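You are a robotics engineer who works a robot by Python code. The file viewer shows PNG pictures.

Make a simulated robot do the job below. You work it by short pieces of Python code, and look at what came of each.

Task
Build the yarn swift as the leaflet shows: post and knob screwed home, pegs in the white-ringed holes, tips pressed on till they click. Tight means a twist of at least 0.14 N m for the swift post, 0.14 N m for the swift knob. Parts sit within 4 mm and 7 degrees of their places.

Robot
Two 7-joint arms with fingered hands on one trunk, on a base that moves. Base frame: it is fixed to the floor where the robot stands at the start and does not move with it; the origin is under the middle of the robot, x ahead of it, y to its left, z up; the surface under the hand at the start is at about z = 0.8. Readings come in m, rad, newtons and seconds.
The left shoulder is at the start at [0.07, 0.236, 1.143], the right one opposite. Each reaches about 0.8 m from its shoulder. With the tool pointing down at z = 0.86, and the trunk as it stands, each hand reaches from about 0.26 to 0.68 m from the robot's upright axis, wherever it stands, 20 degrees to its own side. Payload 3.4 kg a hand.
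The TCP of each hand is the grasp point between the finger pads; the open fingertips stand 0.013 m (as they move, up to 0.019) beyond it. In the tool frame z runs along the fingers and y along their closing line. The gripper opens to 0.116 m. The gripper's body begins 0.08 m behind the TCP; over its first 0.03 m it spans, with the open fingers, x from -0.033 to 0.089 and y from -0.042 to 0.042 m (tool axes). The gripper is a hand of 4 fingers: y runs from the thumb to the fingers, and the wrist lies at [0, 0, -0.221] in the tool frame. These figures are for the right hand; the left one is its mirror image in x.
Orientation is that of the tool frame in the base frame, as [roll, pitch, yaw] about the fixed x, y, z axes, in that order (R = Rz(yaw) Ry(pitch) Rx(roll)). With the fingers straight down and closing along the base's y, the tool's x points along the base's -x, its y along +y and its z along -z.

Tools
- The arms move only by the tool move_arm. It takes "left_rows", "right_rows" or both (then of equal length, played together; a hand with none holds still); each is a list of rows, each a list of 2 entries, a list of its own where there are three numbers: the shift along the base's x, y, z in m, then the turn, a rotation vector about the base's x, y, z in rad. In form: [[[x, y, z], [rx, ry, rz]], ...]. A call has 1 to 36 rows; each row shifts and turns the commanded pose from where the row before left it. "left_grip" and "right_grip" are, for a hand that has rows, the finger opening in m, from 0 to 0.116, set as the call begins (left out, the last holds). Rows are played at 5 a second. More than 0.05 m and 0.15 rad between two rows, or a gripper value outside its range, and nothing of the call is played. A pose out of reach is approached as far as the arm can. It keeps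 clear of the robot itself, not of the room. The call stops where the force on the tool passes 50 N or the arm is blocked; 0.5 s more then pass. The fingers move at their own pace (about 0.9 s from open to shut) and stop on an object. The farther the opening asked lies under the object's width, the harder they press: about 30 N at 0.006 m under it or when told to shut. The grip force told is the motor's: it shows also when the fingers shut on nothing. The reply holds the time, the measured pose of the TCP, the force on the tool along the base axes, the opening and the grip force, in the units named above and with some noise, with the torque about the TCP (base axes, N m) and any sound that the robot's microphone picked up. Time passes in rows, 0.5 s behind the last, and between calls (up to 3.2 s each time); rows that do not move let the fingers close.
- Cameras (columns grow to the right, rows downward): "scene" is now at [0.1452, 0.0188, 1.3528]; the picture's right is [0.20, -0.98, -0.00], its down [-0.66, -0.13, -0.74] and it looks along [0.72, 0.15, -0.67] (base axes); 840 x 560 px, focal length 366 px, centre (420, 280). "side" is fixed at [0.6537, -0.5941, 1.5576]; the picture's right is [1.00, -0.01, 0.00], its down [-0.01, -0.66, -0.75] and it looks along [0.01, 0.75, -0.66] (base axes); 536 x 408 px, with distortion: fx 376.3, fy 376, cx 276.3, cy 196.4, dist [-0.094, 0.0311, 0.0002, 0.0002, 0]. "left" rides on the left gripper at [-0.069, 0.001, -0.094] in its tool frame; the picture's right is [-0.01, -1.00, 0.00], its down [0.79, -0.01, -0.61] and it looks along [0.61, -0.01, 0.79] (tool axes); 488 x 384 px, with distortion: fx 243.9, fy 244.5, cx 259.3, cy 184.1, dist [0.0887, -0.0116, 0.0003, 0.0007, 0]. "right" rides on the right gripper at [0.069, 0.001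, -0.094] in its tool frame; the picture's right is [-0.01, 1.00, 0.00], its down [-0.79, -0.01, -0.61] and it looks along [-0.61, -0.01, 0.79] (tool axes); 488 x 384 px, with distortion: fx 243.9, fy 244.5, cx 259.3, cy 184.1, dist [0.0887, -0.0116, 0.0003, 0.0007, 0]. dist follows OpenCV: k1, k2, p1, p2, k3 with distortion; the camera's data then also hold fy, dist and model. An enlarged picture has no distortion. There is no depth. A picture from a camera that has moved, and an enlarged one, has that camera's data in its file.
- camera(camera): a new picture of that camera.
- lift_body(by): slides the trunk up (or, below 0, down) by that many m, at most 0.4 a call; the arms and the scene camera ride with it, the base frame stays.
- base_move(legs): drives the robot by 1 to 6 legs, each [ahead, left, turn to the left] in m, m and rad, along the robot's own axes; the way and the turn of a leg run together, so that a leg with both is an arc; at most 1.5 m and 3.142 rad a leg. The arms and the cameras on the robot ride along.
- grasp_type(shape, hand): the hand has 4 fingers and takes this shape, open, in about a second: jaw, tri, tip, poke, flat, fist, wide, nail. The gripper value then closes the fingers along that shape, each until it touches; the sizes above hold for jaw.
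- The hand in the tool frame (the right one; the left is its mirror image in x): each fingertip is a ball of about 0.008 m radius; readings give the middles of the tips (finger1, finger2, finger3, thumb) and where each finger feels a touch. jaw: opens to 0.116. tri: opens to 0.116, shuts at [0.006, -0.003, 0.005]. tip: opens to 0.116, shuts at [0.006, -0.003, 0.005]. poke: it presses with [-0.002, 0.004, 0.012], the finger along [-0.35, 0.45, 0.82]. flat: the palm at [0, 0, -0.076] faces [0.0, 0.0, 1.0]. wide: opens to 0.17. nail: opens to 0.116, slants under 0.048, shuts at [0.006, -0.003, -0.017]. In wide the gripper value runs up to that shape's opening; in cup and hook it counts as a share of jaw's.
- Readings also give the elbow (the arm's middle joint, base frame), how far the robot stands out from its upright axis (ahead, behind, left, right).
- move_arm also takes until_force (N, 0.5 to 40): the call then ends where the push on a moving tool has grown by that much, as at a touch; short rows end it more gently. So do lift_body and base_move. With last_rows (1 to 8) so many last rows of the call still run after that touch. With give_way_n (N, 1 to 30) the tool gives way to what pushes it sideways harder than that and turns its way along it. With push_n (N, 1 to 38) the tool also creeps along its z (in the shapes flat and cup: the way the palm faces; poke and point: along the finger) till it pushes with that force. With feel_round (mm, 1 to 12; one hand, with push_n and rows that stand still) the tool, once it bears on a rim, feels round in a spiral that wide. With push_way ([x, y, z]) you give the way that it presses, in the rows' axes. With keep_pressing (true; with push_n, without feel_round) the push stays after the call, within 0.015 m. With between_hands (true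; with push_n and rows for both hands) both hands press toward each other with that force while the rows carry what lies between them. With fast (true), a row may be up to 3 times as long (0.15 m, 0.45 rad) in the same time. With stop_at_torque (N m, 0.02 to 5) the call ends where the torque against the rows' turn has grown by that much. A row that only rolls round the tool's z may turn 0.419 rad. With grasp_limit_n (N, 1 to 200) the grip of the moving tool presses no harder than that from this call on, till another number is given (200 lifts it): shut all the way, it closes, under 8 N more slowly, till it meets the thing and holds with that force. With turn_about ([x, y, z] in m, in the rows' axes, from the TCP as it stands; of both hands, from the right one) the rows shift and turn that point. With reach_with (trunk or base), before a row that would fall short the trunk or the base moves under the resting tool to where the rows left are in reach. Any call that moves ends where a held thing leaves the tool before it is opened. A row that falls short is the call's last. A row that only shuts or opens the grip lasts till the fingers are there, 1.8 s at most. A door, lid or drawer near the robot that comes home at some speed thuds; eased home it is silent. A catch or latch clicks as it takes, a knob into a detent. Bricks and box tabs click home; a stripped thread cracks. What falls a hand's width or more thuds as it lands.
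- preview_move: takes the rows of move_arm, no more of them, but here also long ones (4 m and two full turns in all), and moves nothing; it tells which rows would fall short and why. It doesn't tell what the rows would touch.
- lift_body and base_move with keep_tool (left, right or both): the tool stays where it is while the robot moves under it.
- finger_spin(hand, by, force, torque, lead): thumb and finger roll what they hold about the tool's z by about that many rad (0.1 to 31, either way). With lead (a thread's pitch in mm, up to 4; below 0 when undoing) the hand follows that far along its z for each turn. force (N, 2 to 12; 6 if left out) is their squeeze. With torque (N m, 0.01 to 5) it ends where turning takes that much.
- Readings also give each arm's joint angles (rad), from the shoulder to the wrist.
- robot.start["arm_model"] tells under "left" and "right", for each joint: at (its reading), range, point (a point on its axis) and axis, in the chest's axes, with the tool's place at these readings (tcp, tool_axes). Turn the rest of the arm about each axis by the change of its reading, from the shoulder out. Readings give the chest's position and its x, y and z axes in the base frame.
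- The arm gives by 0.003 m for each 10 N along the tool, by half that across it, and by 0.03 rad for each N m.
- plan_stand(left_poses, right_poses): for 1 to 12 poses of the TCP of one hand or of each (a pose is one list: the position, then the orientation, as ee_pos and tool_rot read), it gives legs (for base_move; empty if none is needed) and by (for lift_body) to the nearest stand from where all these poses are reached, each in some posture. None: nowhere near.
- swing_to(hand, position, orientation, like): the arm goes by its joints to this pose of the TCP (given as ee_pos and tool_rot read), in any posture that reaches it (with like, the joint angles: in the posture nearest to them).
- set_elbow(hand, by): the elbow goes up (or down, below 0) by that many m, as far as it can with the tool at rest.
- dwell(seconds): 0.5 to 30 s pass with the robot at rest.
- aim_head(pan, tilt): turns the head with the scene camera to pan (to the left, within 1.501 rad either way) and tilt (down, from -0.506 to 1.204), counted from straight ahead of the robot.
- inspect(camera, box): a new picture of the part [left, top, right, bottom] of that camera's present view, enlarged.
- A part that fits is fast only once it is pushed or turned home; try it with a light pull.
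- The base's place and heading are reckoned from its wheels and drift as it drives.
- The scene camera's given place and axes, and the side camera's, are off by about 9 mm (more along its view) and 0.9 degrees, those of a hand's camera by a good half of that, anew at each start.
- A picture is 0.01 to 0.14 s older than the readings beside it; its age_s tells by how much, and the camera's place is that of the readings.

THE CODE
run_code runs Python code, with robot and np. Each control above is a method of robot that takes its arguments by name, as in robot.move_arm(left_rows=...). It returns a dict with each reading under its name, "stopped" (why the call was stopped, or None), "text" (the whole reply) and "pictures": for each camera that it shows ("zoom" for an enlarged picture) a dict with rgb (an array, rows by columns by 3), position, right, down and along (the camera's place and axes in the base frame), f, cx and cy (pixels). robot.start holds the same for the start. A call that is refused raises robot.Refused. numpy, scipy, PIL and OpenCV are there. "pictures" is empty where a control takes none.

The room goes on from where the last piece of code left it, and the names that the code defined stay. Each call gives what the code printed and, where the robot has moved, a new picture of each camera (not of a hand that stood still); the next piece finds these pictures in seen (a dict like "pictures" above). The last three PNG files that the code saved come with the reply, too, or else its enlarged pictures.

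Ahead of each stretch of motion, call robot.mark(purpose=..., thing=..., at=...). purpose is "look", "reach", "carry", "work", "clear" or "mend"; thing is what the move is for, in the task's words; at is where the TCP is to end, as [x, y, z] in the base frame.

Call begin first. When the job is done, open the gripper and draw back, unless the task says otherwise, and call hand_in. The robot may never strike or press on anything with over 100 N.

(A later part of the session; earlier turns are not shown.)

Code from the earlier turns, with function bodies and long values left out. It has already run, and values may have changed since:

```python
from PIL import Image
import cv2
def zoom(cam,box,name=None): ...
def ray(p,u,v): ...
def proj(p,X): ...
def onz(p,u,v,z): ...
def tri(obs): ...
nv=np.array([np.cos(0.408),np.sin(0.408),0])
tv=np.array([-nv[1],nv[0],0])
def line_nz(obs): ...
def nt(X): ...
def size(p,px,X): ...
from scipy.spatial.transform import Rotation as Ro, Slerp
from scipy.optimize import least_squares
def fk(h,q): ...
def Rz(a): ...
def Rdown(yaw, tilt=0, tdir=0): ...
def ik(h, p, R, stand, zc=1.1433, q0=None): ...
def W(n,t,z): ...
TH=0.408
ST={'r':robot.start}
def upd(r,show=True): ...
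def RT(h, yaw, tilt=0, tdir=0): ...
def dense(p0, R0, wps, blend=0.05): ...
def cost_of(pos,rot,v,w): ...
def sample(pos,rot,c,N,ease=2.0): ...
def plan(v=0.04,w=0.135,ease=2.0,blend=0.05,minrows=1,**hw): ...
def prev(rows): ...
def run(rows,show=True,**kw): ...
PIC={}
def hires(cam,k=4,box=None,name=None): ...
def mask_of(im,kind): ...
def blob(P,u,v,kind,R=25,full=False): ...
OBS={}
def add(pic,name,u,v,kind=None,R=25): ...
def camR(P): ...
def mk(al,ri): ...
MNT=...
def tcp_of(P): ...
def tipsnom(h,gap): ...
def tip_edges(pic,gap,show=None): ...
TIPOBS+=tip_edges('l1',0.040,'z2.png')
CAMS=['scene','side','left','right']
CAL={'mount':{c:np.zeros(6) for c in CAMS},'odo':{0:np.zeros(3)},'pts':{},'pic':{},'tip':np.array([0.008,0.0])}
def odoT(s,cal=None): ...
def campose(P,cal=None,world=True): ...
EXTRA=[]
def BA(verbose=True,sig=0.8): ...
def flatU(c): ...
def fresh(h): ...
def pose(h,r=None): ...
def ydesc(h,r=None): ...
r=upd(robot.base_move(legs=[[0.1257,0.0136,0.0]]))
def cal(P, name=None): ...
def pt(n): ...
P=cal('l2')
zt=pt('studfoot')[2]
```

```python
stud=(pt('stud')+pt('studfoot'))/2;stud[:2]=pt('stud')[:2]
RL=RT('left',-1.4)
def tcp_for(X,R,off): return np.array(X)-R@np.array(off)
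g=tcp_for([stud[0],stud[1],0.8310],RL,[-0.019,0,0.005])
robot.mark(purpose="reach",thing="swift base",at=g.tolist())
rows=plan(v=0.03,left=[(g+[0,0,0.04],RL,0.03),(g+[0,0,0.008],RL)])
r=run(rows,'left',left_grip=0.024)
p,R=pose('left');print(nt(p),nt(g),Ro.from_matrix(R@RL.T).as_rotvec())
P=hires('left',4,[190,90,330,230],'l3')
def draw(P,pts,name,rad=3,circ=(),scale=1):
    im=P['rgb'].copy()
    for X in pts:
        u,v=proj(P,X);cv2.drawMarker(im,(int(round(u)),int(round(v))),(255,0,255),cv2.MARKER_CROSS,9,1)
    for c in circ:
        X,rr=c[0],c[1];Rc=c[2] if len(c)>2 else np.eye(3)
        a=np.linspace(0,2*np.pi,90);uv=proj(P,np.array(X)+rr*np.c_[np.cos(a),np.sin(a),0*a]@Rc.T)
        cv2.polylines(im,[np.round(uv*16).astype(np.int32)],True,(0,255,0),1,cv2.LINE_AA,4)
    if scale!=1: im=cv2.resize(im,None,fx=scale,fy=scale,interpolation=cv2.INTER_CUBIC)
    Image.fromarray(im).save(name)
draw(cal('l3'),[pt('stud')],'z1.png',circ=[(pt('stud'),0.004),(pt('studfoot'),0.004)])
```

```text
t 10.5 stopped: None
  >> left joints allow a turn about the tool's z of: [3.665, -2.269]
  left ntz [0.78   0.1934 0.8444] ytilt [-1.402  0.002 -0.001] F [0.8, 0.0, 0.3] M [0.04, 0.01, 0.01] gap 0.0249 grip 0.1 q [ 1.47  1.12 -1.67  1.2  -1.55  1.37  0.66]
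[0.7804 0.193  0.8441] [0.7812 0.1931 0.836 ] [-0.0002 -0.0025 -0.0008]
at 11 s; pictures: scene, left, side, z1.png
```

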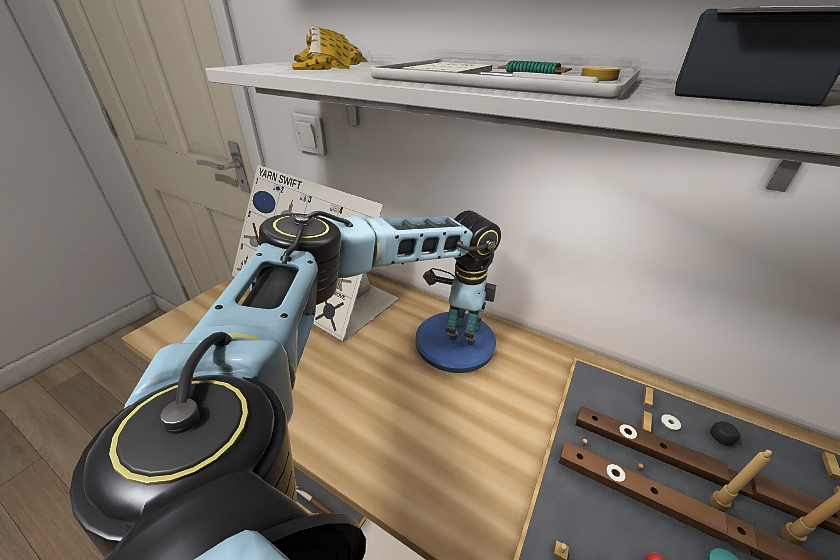

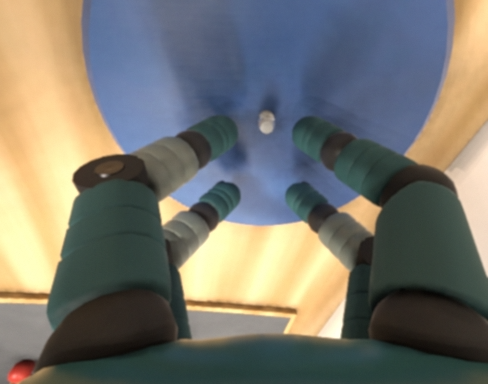

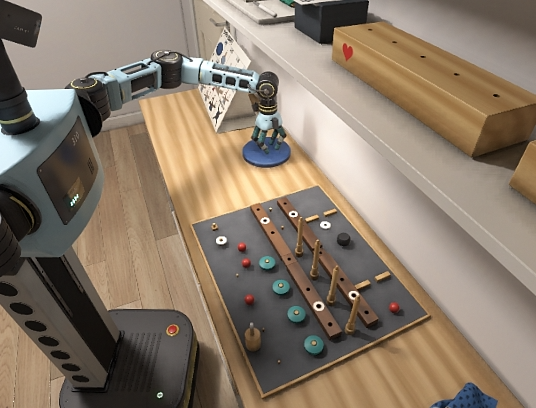

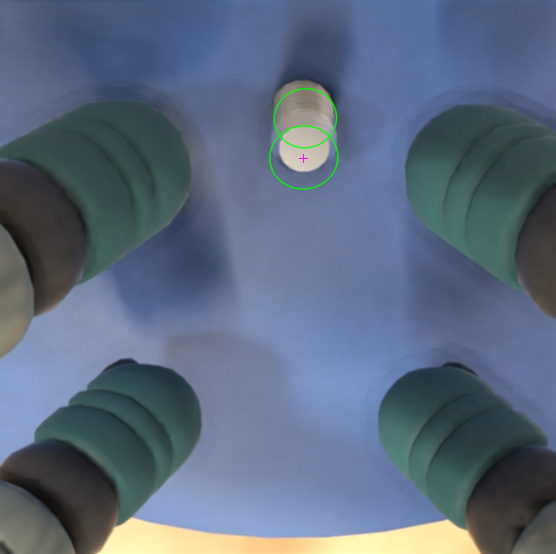

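```python
add('l3','stud',304,149);add('l3','studfoot',304,110)
TIPOBS+=tip_edges('l3',0.024)
BA()
print(nt(pt('stud')),nt(pt('studfoot')))
stud=pt('stud');zt=pt('studfoot')[2]
g=tcp_for([stud[0],stud[1],zt+0.0095],RL,[-0.019,0,0.005]);print(nt(g))
r=run(plan(v=0.004,ease=0,left=[(g,RL)]),'left',until_force=4)
r=upd(robot.move_arm(left_rows=[[[0,0,0],[0,0,0]]],left_grip=0.0),'left');print(r['left_fingertips']);print(r['text'])
P=hires('left',4,[190,90,330,230]);Image.fromarray(P['rgb']).save('z1.png')
```

```text
scene [-0.4837  5.6735 -0.7418 -7.3    11.5066 -0.2038] +- [2.1 2.  1.6 2.3 2.9 1.9]
side [-0.2014 -3.647  -5.0434 -3.7298 -3.1529  3.381 ] +- [1.8 1.8 1.6 1.8 1.6 2.2]
left [-2.4756  2.7086 -2.5244 -1.3721  1.3898 -0.9459] +- [0.2 0.6 0.9 1.6 1.7 1.6]
right [ 2.0021  2.1941 -4.1028  0.5629  9.153   9.7633] +- [0.3 0.7 0.9 2.2 2.3 1.3]
tip [0.0077 0.0007] rms [0.18, 0.18, 0.14, 0.15, 0.18, 0.16, 0.26, 0.22, 0.1, 0.12, 0.01, 8.72]
odo {0: array([0., 0., 0.]), 1: array([ 0.0006, -0.0019,  0.0016])}
h0 14 rms 0.26 worst U1 0.4
h1 19 rms 0.4 worst studfoot 1.1
h2 14 rms 0.49 worst stud 1.3
l1 4 rms 0.46 worst L1 0.6
l2 4 rms 0.78 worst studfoot 1.1
l3 2 rms 0.98 worst studfoot 1.1
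r0 23 rms 0.26 worst peg2 0.6
s0 32 rms 0.34 worst peg2 0.9
s1 4 rms 0.22 worst wnear 0.3
[0.7782 0.212  0.8335] [0.7787 0.2115 0.8205]
[0.7814 0.1933 0.835 ]
t 11.5 stopped: None
  >> left joints allow a turn about the tool's z of: [3.665, -2.269]
  left ntz [0.7811 0.1929 0.8351] ytilt [-1.402  0.002 -0.001] F [-0.4, -0.1, 1.7] M [-0.02, 0.04, 0.01] gap 0.0249 grip 0.0 q [ 1.45  1.11 -1.67  1.19 -1.54  1.35  0.66]
t 12.3 stopped: None
  >> left joints allow a turn about the tool's z of: [3.665, -2.269]
  left ntz [0.7813 0.1928 0.8353] ytilt [-1.402  0.003  0.   ] F [0.3, 1.0, 2.7] M [0.07, 0.05, -0.03] gap 0.0054 grip 0.1 q [ 1.45  1.11 -1.67  1.18 -1.54  1.35  0.66]
[[-0.0194, 0.0113, 0.0048], [0.0182, 0.0112, 0.0053], [0.0204, -0.0104, 0.005], [-0.0188, -0.0096, 0.0049]]
clock: 12.3
left_ee_pos: [0.6407, 0.487, 0.8353]
left_tool_rot: [-3.139, 0.0, -0.994]
left_wrist_force: [0.3, 1.0, 2.7]
left_mean force: [0.05, 0.08, 2.18]
left_moment: [0.07, 0.05, -0.03]
left_finger_gap: 0.0054
left_finger_force: 0.1
left_shape: tri
left_fingertips: [[-0.0194, 0.0113, 0.0048], [0.0182, 0.0112, 0.0053], [0.0204, -0.0104, 0.005], [-0.0188, -0.0096, 0.0049]]
left_touch: [[-0.0195, 0.0068, 0.0084], -, -, [-0.0183, -0.0088, 0.0104]]
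left_joint angles: [1.447, 1.107, -1.669, 1.185, -1.545, 1.353, 0.656]
left_elbow: [0.3416, 0.4795, 1.1213]
right_ee_pos: [0.2819, -0.4916, 0.9988]
right_tool_rot: [-3.142, -0.001, 2.706]
right_wrist_force: [-0.1, -0.2, 0.5]
right_mean force: [0.06, 0.29, -0.15]
right_moment: [0.01, 0.01, 0.02]
right_finger_gap: 0.0593
right_finger_force: 0.0
right_shape: jaw
right_fingertips: [[0.0196, 0.0383, 0.0044], [-0.0189, 0.0377, 0.0041], [-0.0192, -0.0375, 0.0038], [0.0194, -0.0386, 0.0048]]
right_joint angles: [1.518, 2.492, -1.272, 2.281, -1.365, 1.744, 1.82]
right_elbow: [-0.0075, -0.41, 1.162]
left joints allow a turn about the tool's z of: [3.665, -2.269]
trunk travel left (down, up): [-0.649, 0.291]
robot x, y, heading: [0.1249, 0.0161, -0.003]
stands out: [0.575, 0.263, 0.559, 0.579]
chest position: [0.1253, 0.0144, 1.1434]
chest axes: [[1.0, -0.0001, -0.001], [0.0001, 1.0, 0.0001], [0.001, -0.0001, 1.0]]
head pan, tilt: [0.948, 0.6]
at 12 s; pictures: scene, left, side, z1.png
```

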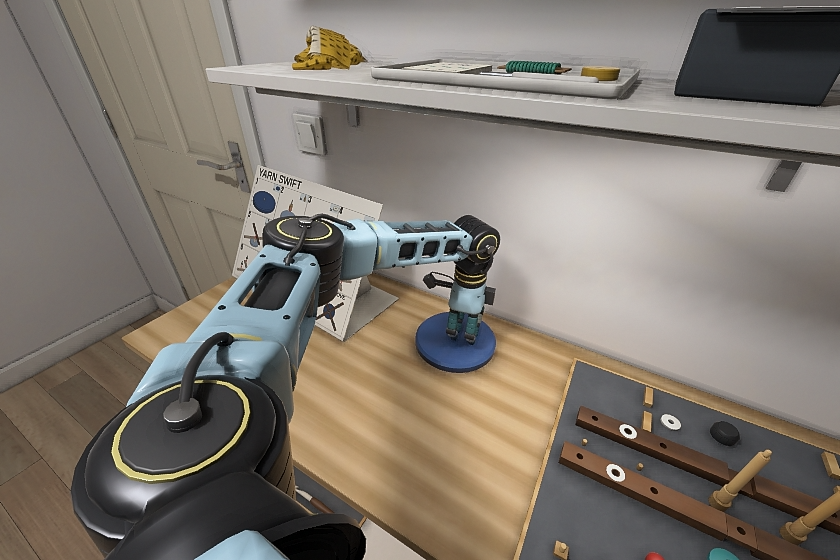

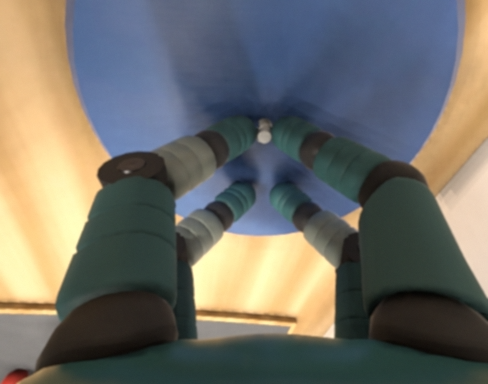

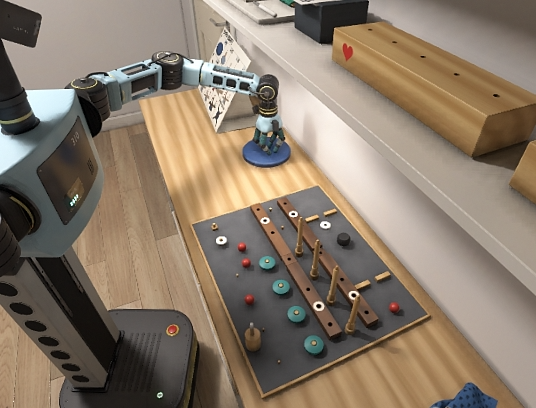

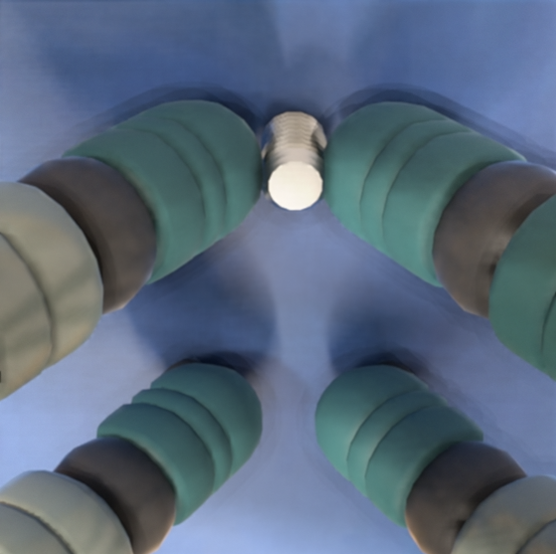

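```python
TIPOBS.pop();TIPOBS.pop()
P=cal('h1')
print('table edge',[nt(onz(P,*uv,0.80)) for uv in [(0,560),(300,731),(590,898)]],'tray left',[nt(onz(P,*uv,0.808)) for uv in [(425,737),(549,210)]])
P=cal('s0');print('table edge',[nt(onz(P,*uv,0.80)) for uv in [(150,520),(330,1050),(512,1590)]])
place=W(0.53,0.10,0)
robot.mark(purpose="carry",thing="swift base",at=(g+place-np.array([stud[0],stud[1],0])).tolist())
rows={'left_rows':[[[0,0,0],[0,0,0]],[[0,0,0.003],[0,0,0]],[[0,0,0.005],[0,0,0]],[[0,0,0.005],[0,0,0]]]}
r=run(rows,'left');print(r.get('left_touch'),r['left_fingertips'])
P=hires('left',4,[190,90,330,230]);Image.fromarray(P['rgb']).save('z1.png')
zoom('side',[225,110,314,178],'z2.png');
```

```text
table edge [array([0.4172, 0.1963, 0.8   ]), array([0.4154, 0.0293, 0.8   ]), array([ 0.4135, -0.0986,  0.8   ])] tray left [array([ 0.4386, -0.0221,  0.808 ]), array([ 0.8562, -0.0177,  0.808 ])]
table edge [array([0.4208, 0.0998, 0.8   ]), array([ 0.4155, -0.2987,  0.8   ]), array([ 0.4118, -0.546 ,  0.8   ])]
t 13.8 stopped: None
  >> left joints allow a turn about the tool's z of: [3.665, -2.269]
  left ntz [0.7813 0.1942 0.8464] ytilt [-1.402  0.003 -0.001] F [0.3, 0.3, 0.1] M [0.03, 0.04, -0.01] gap 0.0 grip 6.6 q [ 1.47  1.12 -1.66  1.2  -1.55  1.38  0.66]
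None [[-0.0192, 0.0049, 0.0048], [0.0193, 0.0062, 0.0041], [0.0193, -0.0062, 0.0055], [-0.0184, -0.004, 0.0028]]
at 14 s; pictures: scene, left, side, z1.png, z2.png
```

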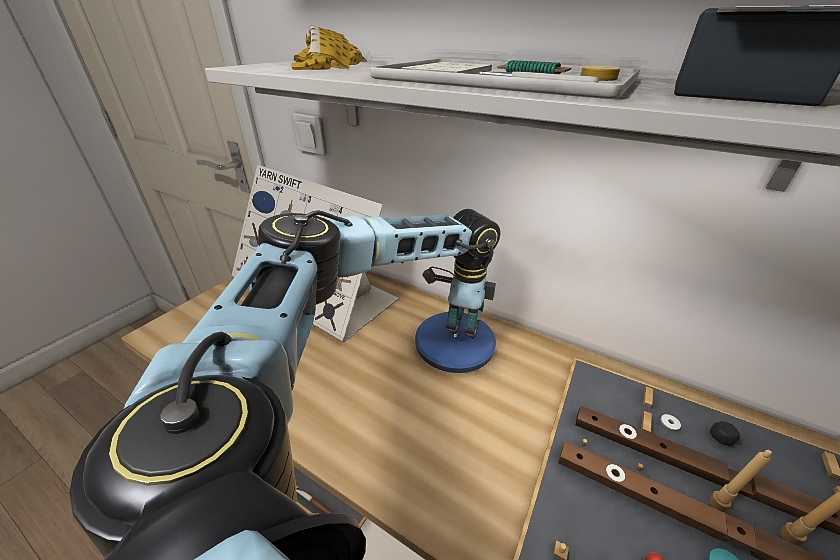

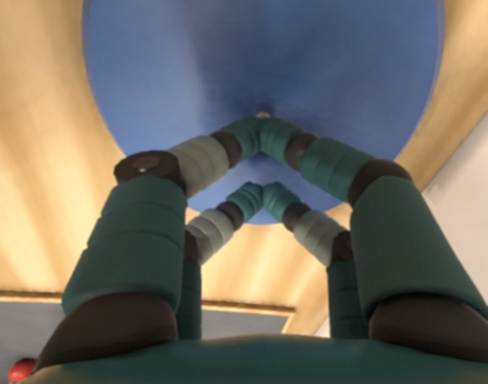

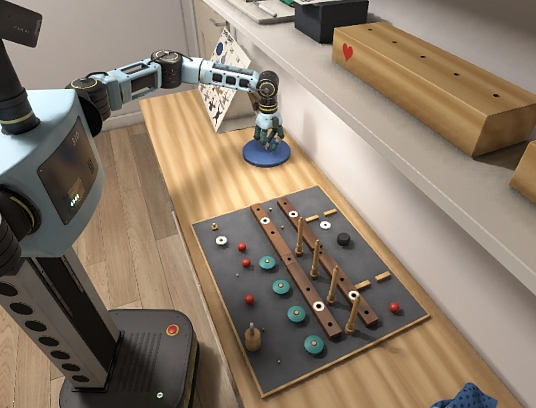

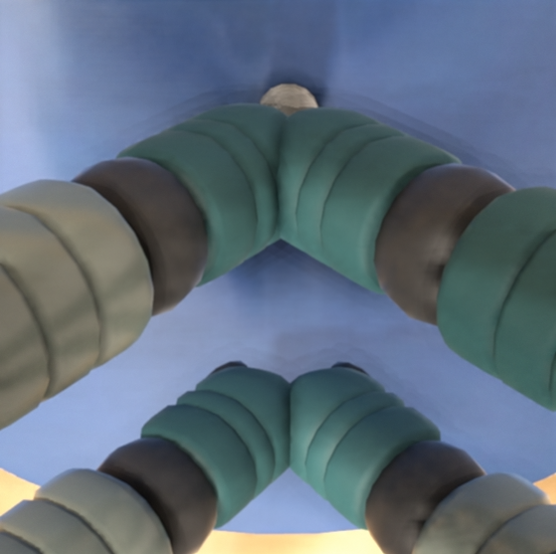

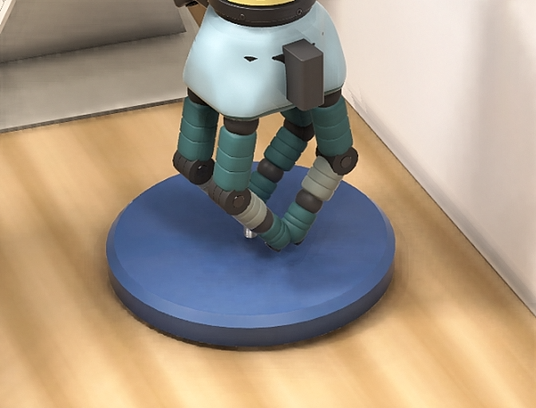

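```python
dst=W(0.53,0.10,0);d=dst[:2]-stud[:2];yaw=np.arctan2(d[1],d[0])-TH;print(yaw,np.linalg.norm(d))
RL=RT('left',yaw)
g=tcp_for([stud[0],stud[1],0.83],RL,[-0.002,0,0.005]);p,R=pose('left')
robot.mark(purpose="mend",thing="swift base",at=g.tolist())
rows=plan(v=0.012,left=[(p+[0,0,0.010],None,0.006),(g+[0,0,0.022],RL,0.006),(g+[0,0,0.001],RL)])
prev(rows)
r=run(rows,'left');print(r.get('left_touch'),r['left_fingertips'])
P=hires('left',4,[190,90,330,230]);Image.fromarray(P['rgb']).save('z1.png')
zoom('side',[225,110,314,178],'z2.png');
```

```text
-2.717684204109371 0.2722843815559891
rows 14
every row is in reach
left fingertips at the last pose, as now bent (base frame): [[0.637, 0.52, 0.831], [0.611, 0.492, 0.831], [0.62, 0.484, 0.831], [0.644, 0.513, 0.833]]
t 17.1 stopped: None
  >> left joints allow a turn about the tool's z of: [2.269, -3.665]
  left ntz [0.7766 0.2098 0.8357] ytilt [-2.718 -0.002 -0.003] F [-0.3, -0.3, 1.0] M [-0.01, 0.01, 0.0] gap 0.0 grip 29.2 q [ 1.46  1.15 -1.69  1.2  -1.53  1.35 -0.69]
None [[-0.019, 0.0044, 0.0038], [0.0187, 0.0043, 0.0057], [0.0191, -0.0036, 0.0045], [-0.0178, -0.0016, 0.0019]]
at 17 s; pictures: scene, left, side, z1.png, z2.png
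```

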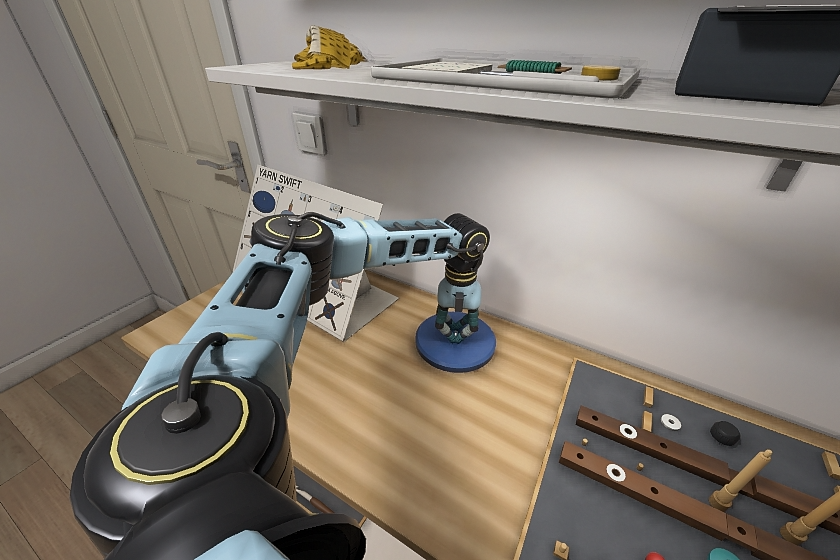

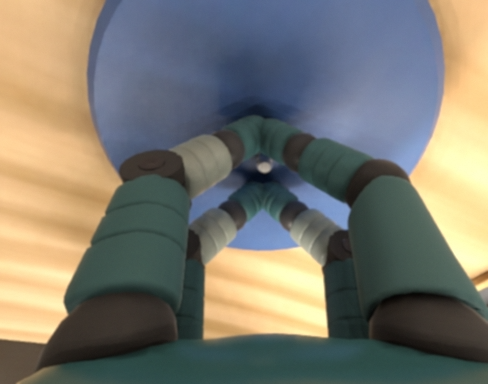

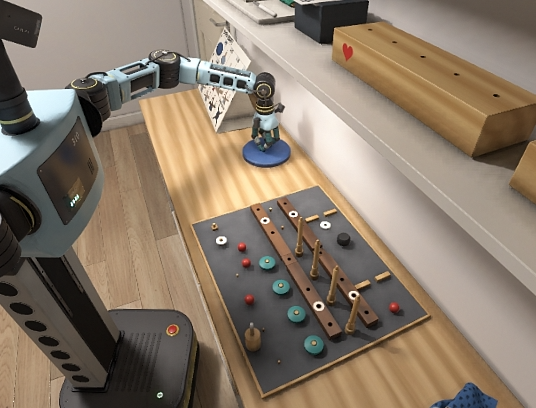

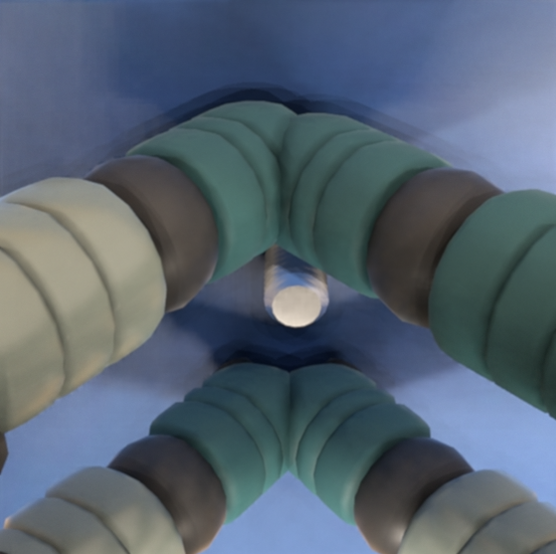

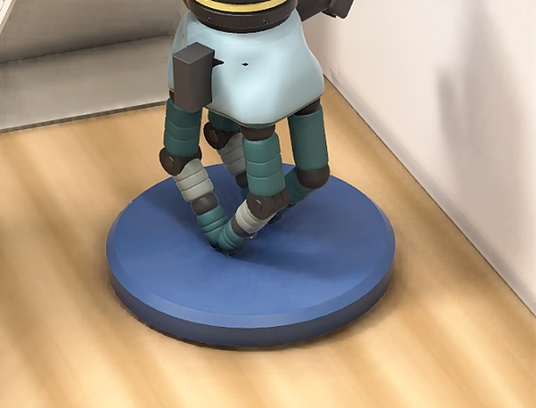

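```python
u=np.r_[d/np.linalg.norm(d),0]
robot.mark(purpose="carry",thing="swift base",at=(g+np.r_[d,0]).tolist())
rows={'left_rows':[[(u*0.002+[0,0,-0.0012]).tolist(),[0,0,0]]]+[[(u*0.005).tolist(),[0,0,0]]]*5}
r=run(rows,'left',until_force=15);print(r['text'].split('right_ee')[0])
P=hires('left',4,[190,90,330,230]);Image.fromarray(P['rgb']).save('z1.png')
zoom('side',[225,110,314,178],'z2.png');
```

```text
t 18.6 stopped: stopped in row 5 (left hand): the force on the tool changed by as much as was asked; the commanded pose now lies on the row's line, as far along as the tool got
  >> left joints allow a turn about the tool's z of: [2.269, -3.665] | stopped in row 5 (left hand): the force on the tool changed by as much as was asked; the commanded pose now lies on the row's line, as far along as the tool got
  left ntz [0.7665 0.2069 0.8362] ytilt [-2.716  0.001 -0.004] F [1.5, 1.4, 1.9] M [-0.01, 0.0, 0.02] gap 0.0 grip 29.9 q [ 1.46  1.18 -1.68  1.27 -1.55  1.35 -0.65]
clock: 18.6
left_ee_pos: [0.6215, 0.494, 0.8362]
left_tool_rot: [-3.138, -0.001, -2.308]
left_wrist_force: [1.5, 1.4, 1.9]
left_moment: [-0.01, 0.0, 0.02]
left_finger_gap: 0.0
left_finger_force: 29.9
left_shape: tri
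left_fingertips: [[-0.019, 0.0044, 0.0038], [0.0187, 0.0043, 0.0057], [0.0191, -0.0036, 0.0045], [-0.0182, -0.0023, 0.002]]
left_joint angles: [1.456, 1.182, -1.682, 1.269, -1.546, 1.347, -0.649]
left_elbow: [0.3226, 0.4936, 1.1245]
at 19 s; pictures: scene, left, side, z1.png, z2.png
```

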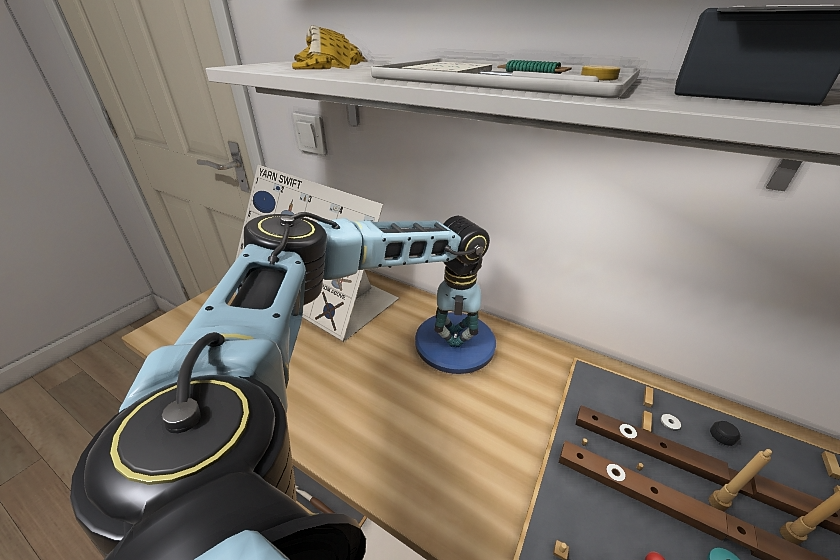

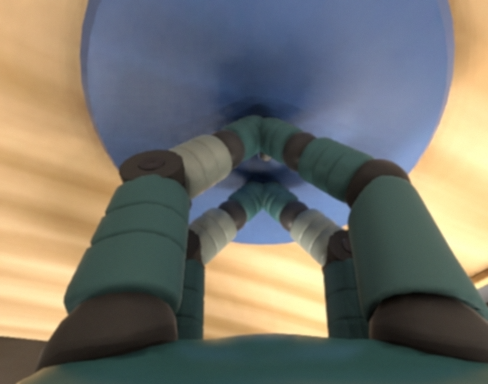

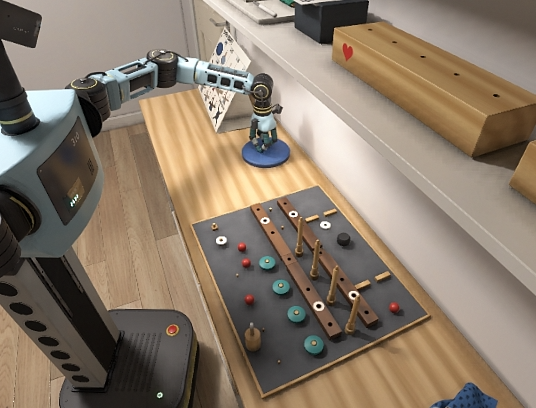

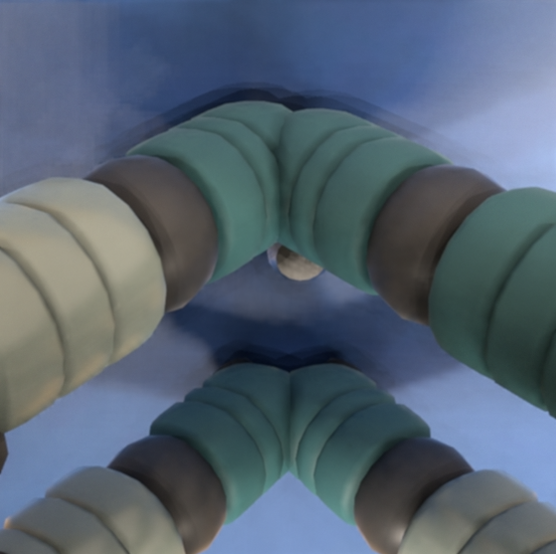

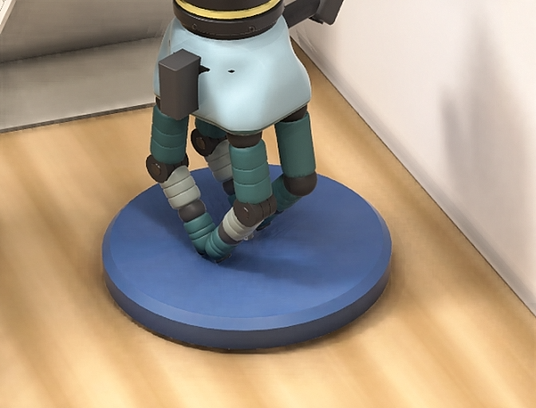

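```python
rows={'left_rows':[[(u*0.003).tolist(),[0,0,0]]]+[[(u*0.005).tolist(),[0,0,0]]]*11}
r=run(rows,'left',until_force=28);print(r['text'].split('right_ee')[0])
P=hires('left',4,[190,90,330,230]);Image.fromarray(P['rgb']).save('z1.png')
```

```text
t 21.7 stopped: None
  >> left joints allow a turn about the tool's z of: [2.443, -3.316]
  left ntz [0.7183 0.1864 0.8358] ytilt [-2.711  0.01   0.003] F [9.2, 11.6, 3.9] M [0.02, -0.04, 0.04] gap 0.0 grip 29.9 q [ 1.45  1.32 -1.68  1.59 -1.62  1.34 -0.45]
clock: 21.7
left_ee_pos: [0.5854, 0.4561, 0.8358]
left_tool_rot: [-3.14, 0.01, -2.303]
left_wrist_force: [9.2, 11.6, 3.9]
left_moment: [0.02, -0.04, 0.04]
left_finger_gap: 0.0
left_finger_force: 29.9
left_shape: tri
left_fingertips: [[-0.0192, 0.0051, 0.0048], [0.0187, 0.0043, 0.0057], [0.0191, -0.0036, 0.0045], [-0.02, -0.0013, 0.0023]]
left_joint angles: [1.454, 1.316, -1.682, 1.59, -1.616, 1.339, -0.45]
left_elbow: [0.2883, 0.5107, 1.1273]
at 22 s; pictures: scene, left, side, z1.png
```

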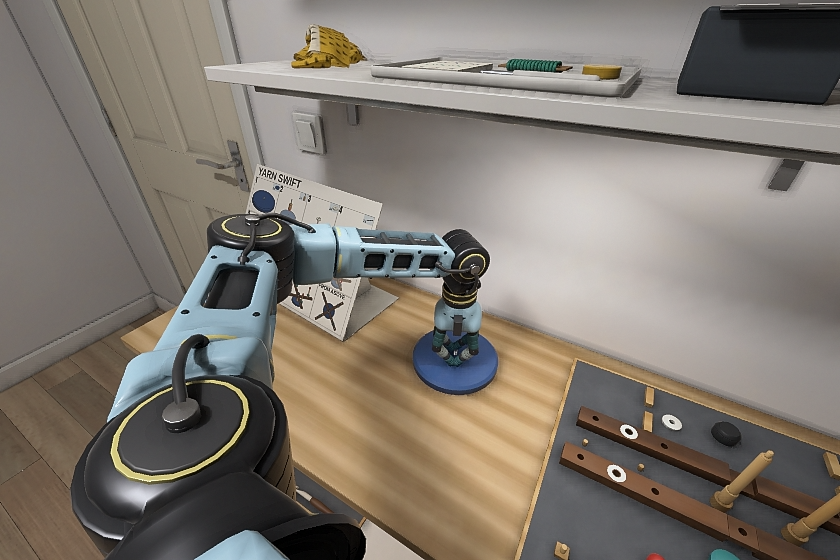

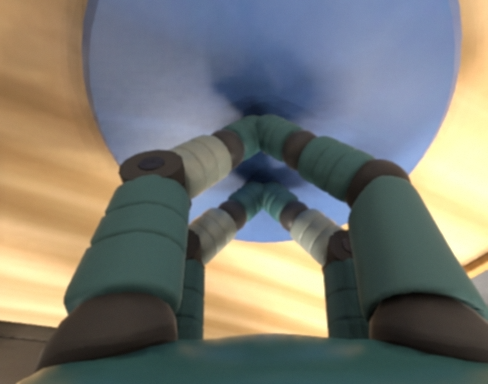

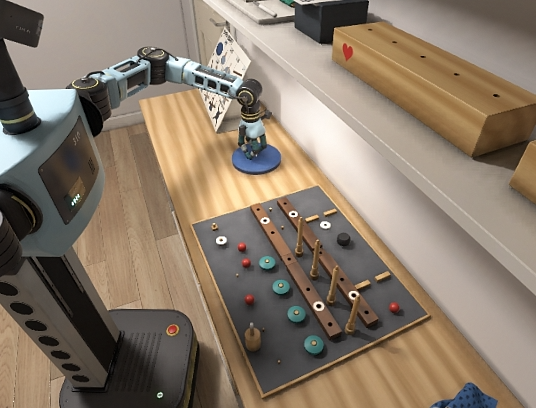

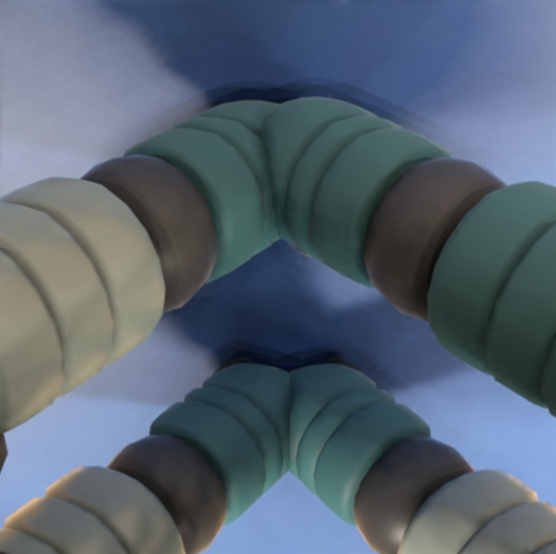

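```python
p,R=pose('left');s_now=p+R@np.array([-0.010,-0.002,0.005]);print(nt(s_now))
dd=W(0.52,0.092,0)-s_now;dd[2]=0;print(np.linalg.norm(dd),np.arctan2(dd[1],dd[0])-TH)
robot.mark(purpose="carry",thing="swift base",at=(p+dd).tolist())
rows=plan(v=0.010,ease=3,left=[(p+dd,R)]);prev(rows)
r=run(rows,'left');print(r['left_fingertips'])
P=hires('left',4,[190,90,330,230]);Image.fromarray(P['rgb']).save('z1.png')
```

```text
[0.7285 0.1891 0.8324]
0.2300002644741986 -2.7059364448209213
rows 27
every row is in reach
left fingertips at the last pose, as now bent (base frame): [[0.439, 0.297, 0.83], [0.413, 0.269, 0.83], [0.42, 0.263, 0.83], [0.444, 0.294, 0.833]]
t 27.3 stopped: None
  >> left joints allow a turn about the tool's z of: [3.316, -2.618]
  left ntz [0.5105 0.0874 0.8356] ytilt [-2.711  0.008  0.002] F [9.8, 10.9, 4.0] M [-0.02, 0.01, 0.05] gap 0.0 grip 29.6 q [ 1.34  1.45 -1.69  2.44 -1.86  1.38  0.29]
[[-0.0192, 0.0051, 0.0048], [0.0187, 0.0043, 0.0057], [0.0191, -0.0036, 0.0045], [-0.02, -0.0013, 0.0023]]
at 27 s; pictures: scene, left, side, z1.png
```

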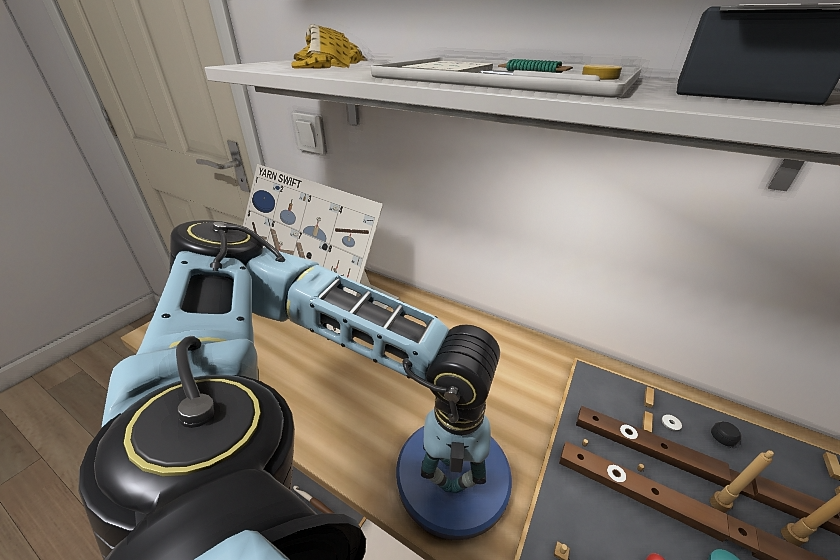

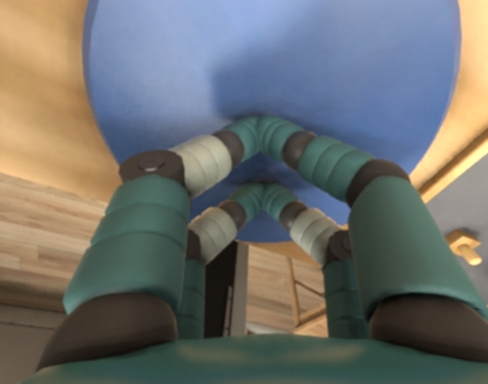

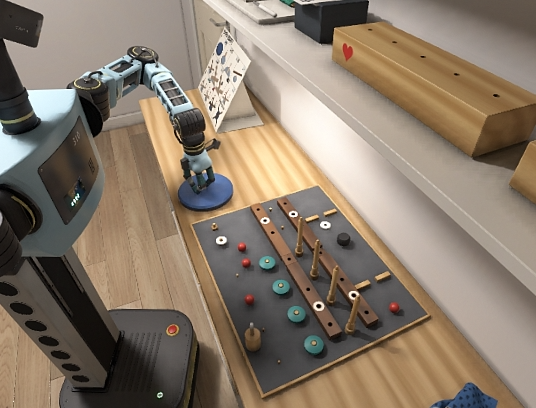

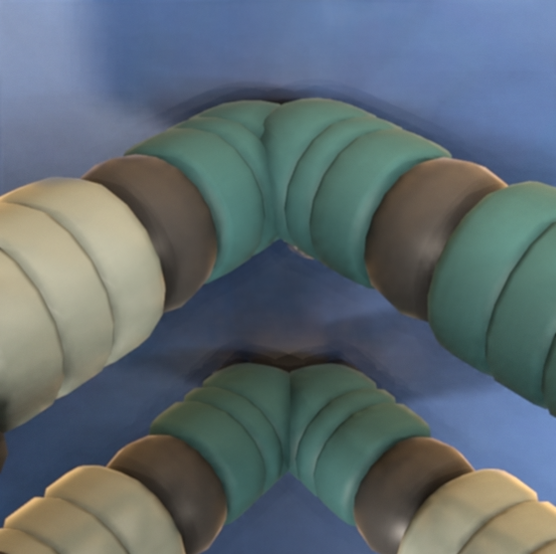

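```python
P=hires('scene',6,[245,165,385,285],'h2leaf');Image.fromarray(P['rgb']).save('z1.png')
p,R=pose('left')
robot.mark(purpose="clear",thing="swift base",at=(p+[0,0,0.12]).tolist())
rows=plan(v=0.03,left=[(p-u*0.007+[0,0,0.002],None,0.003),(p-u*0.007+[0,0,0.03],R,0.02),(p-u*0.03+[0,0,0.13],R)])
r=run(rows,'left')
robot.mark(purpose="reach",thing="swift post",at=W(.473,-.434,1.0).tolist())
r=upd(robot.base_move(legs=[[0,0,0.847]]));print(r['robot x, y, heading'],r['chest position'])
ST['stand']=2
r=upd(robot.aim_head(pan=-0.35,tilt=0.95),False)
```

```text
t 29.8 stopped: None
  >> left joints allow a turn about the tool's z of: [3.142, -2.793]
  left ntz [0.5319 0.0989 0.966 ] ytilt [-2.715  0.005  0.003] F [-0.3, -0.3, -0.3] M [-0.01, 0.02, 0.05] gap 0.0 grip 30.2 q [ 1.57  1.5  -1.39  2.4  -1.45  1.69  0.17]
t 32.3 stopped: None
  left ntz [0.3012 0.359  0.9655] ytilt [-1.888  0.003  0.004] F [0.2, -0.7, 0.3] M [0.0, 0.01, 0.01] gap 0.0 grip 29.8 q [ 1.57  1.5  -1.39  2.4  -1.45  1.69  0.17]
  right ntz [ 0.4689 -0.4357  0.998 ] ytilt [-0.017 -0.001 -0.003] F [0.8, 0.1, -0.4] M [0.01, 0.0, -0.01] gap 0.0593 grip 0.1 q [ 1.52  2.49 -1.27  2.28 -1.36  1.74  1.82]
[0.1259, 0.0077, 0.826] [0.1243, 0.0135, 1.1417]
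at 34 s; pictures: scene, right, left, side, z1.png
```

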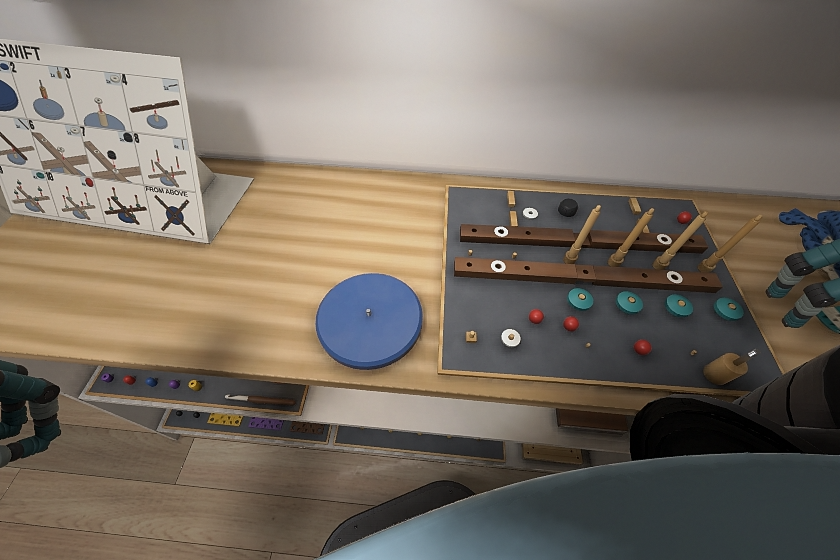

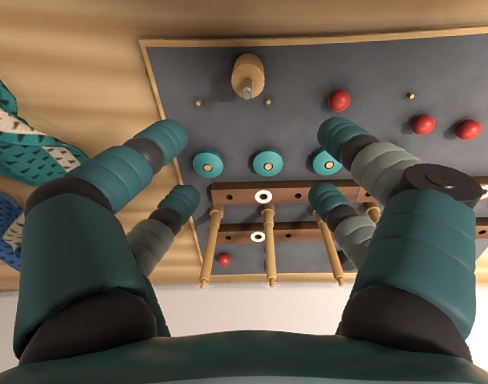

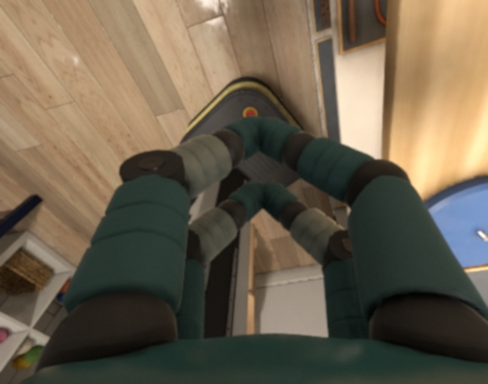

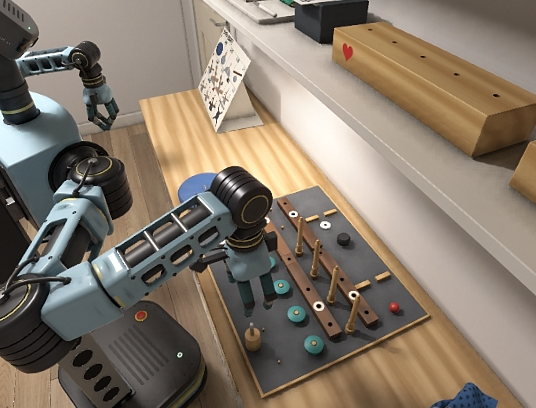

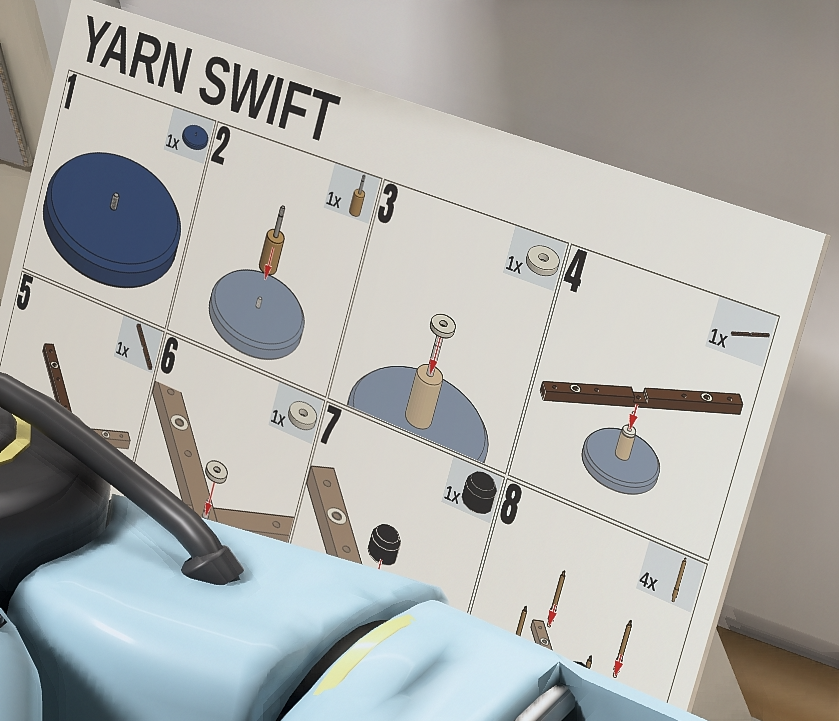

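```python
P=hires('scene',3,[300,180,790,400],'h3');Image.fromarray(P['rgb']).save('z1.png')
P=hires('right',4,[130,20,488,300],'r2');Image.fromarray(P['rgb']).save('z2.png')
P=hires('scene',6,[0,115,215,245],'h3leaf');Image.fromarray(P['rgb']).save('z3.png')
```

```text
at 34 s; pictures: z1.png, z2.png, z3.png
```

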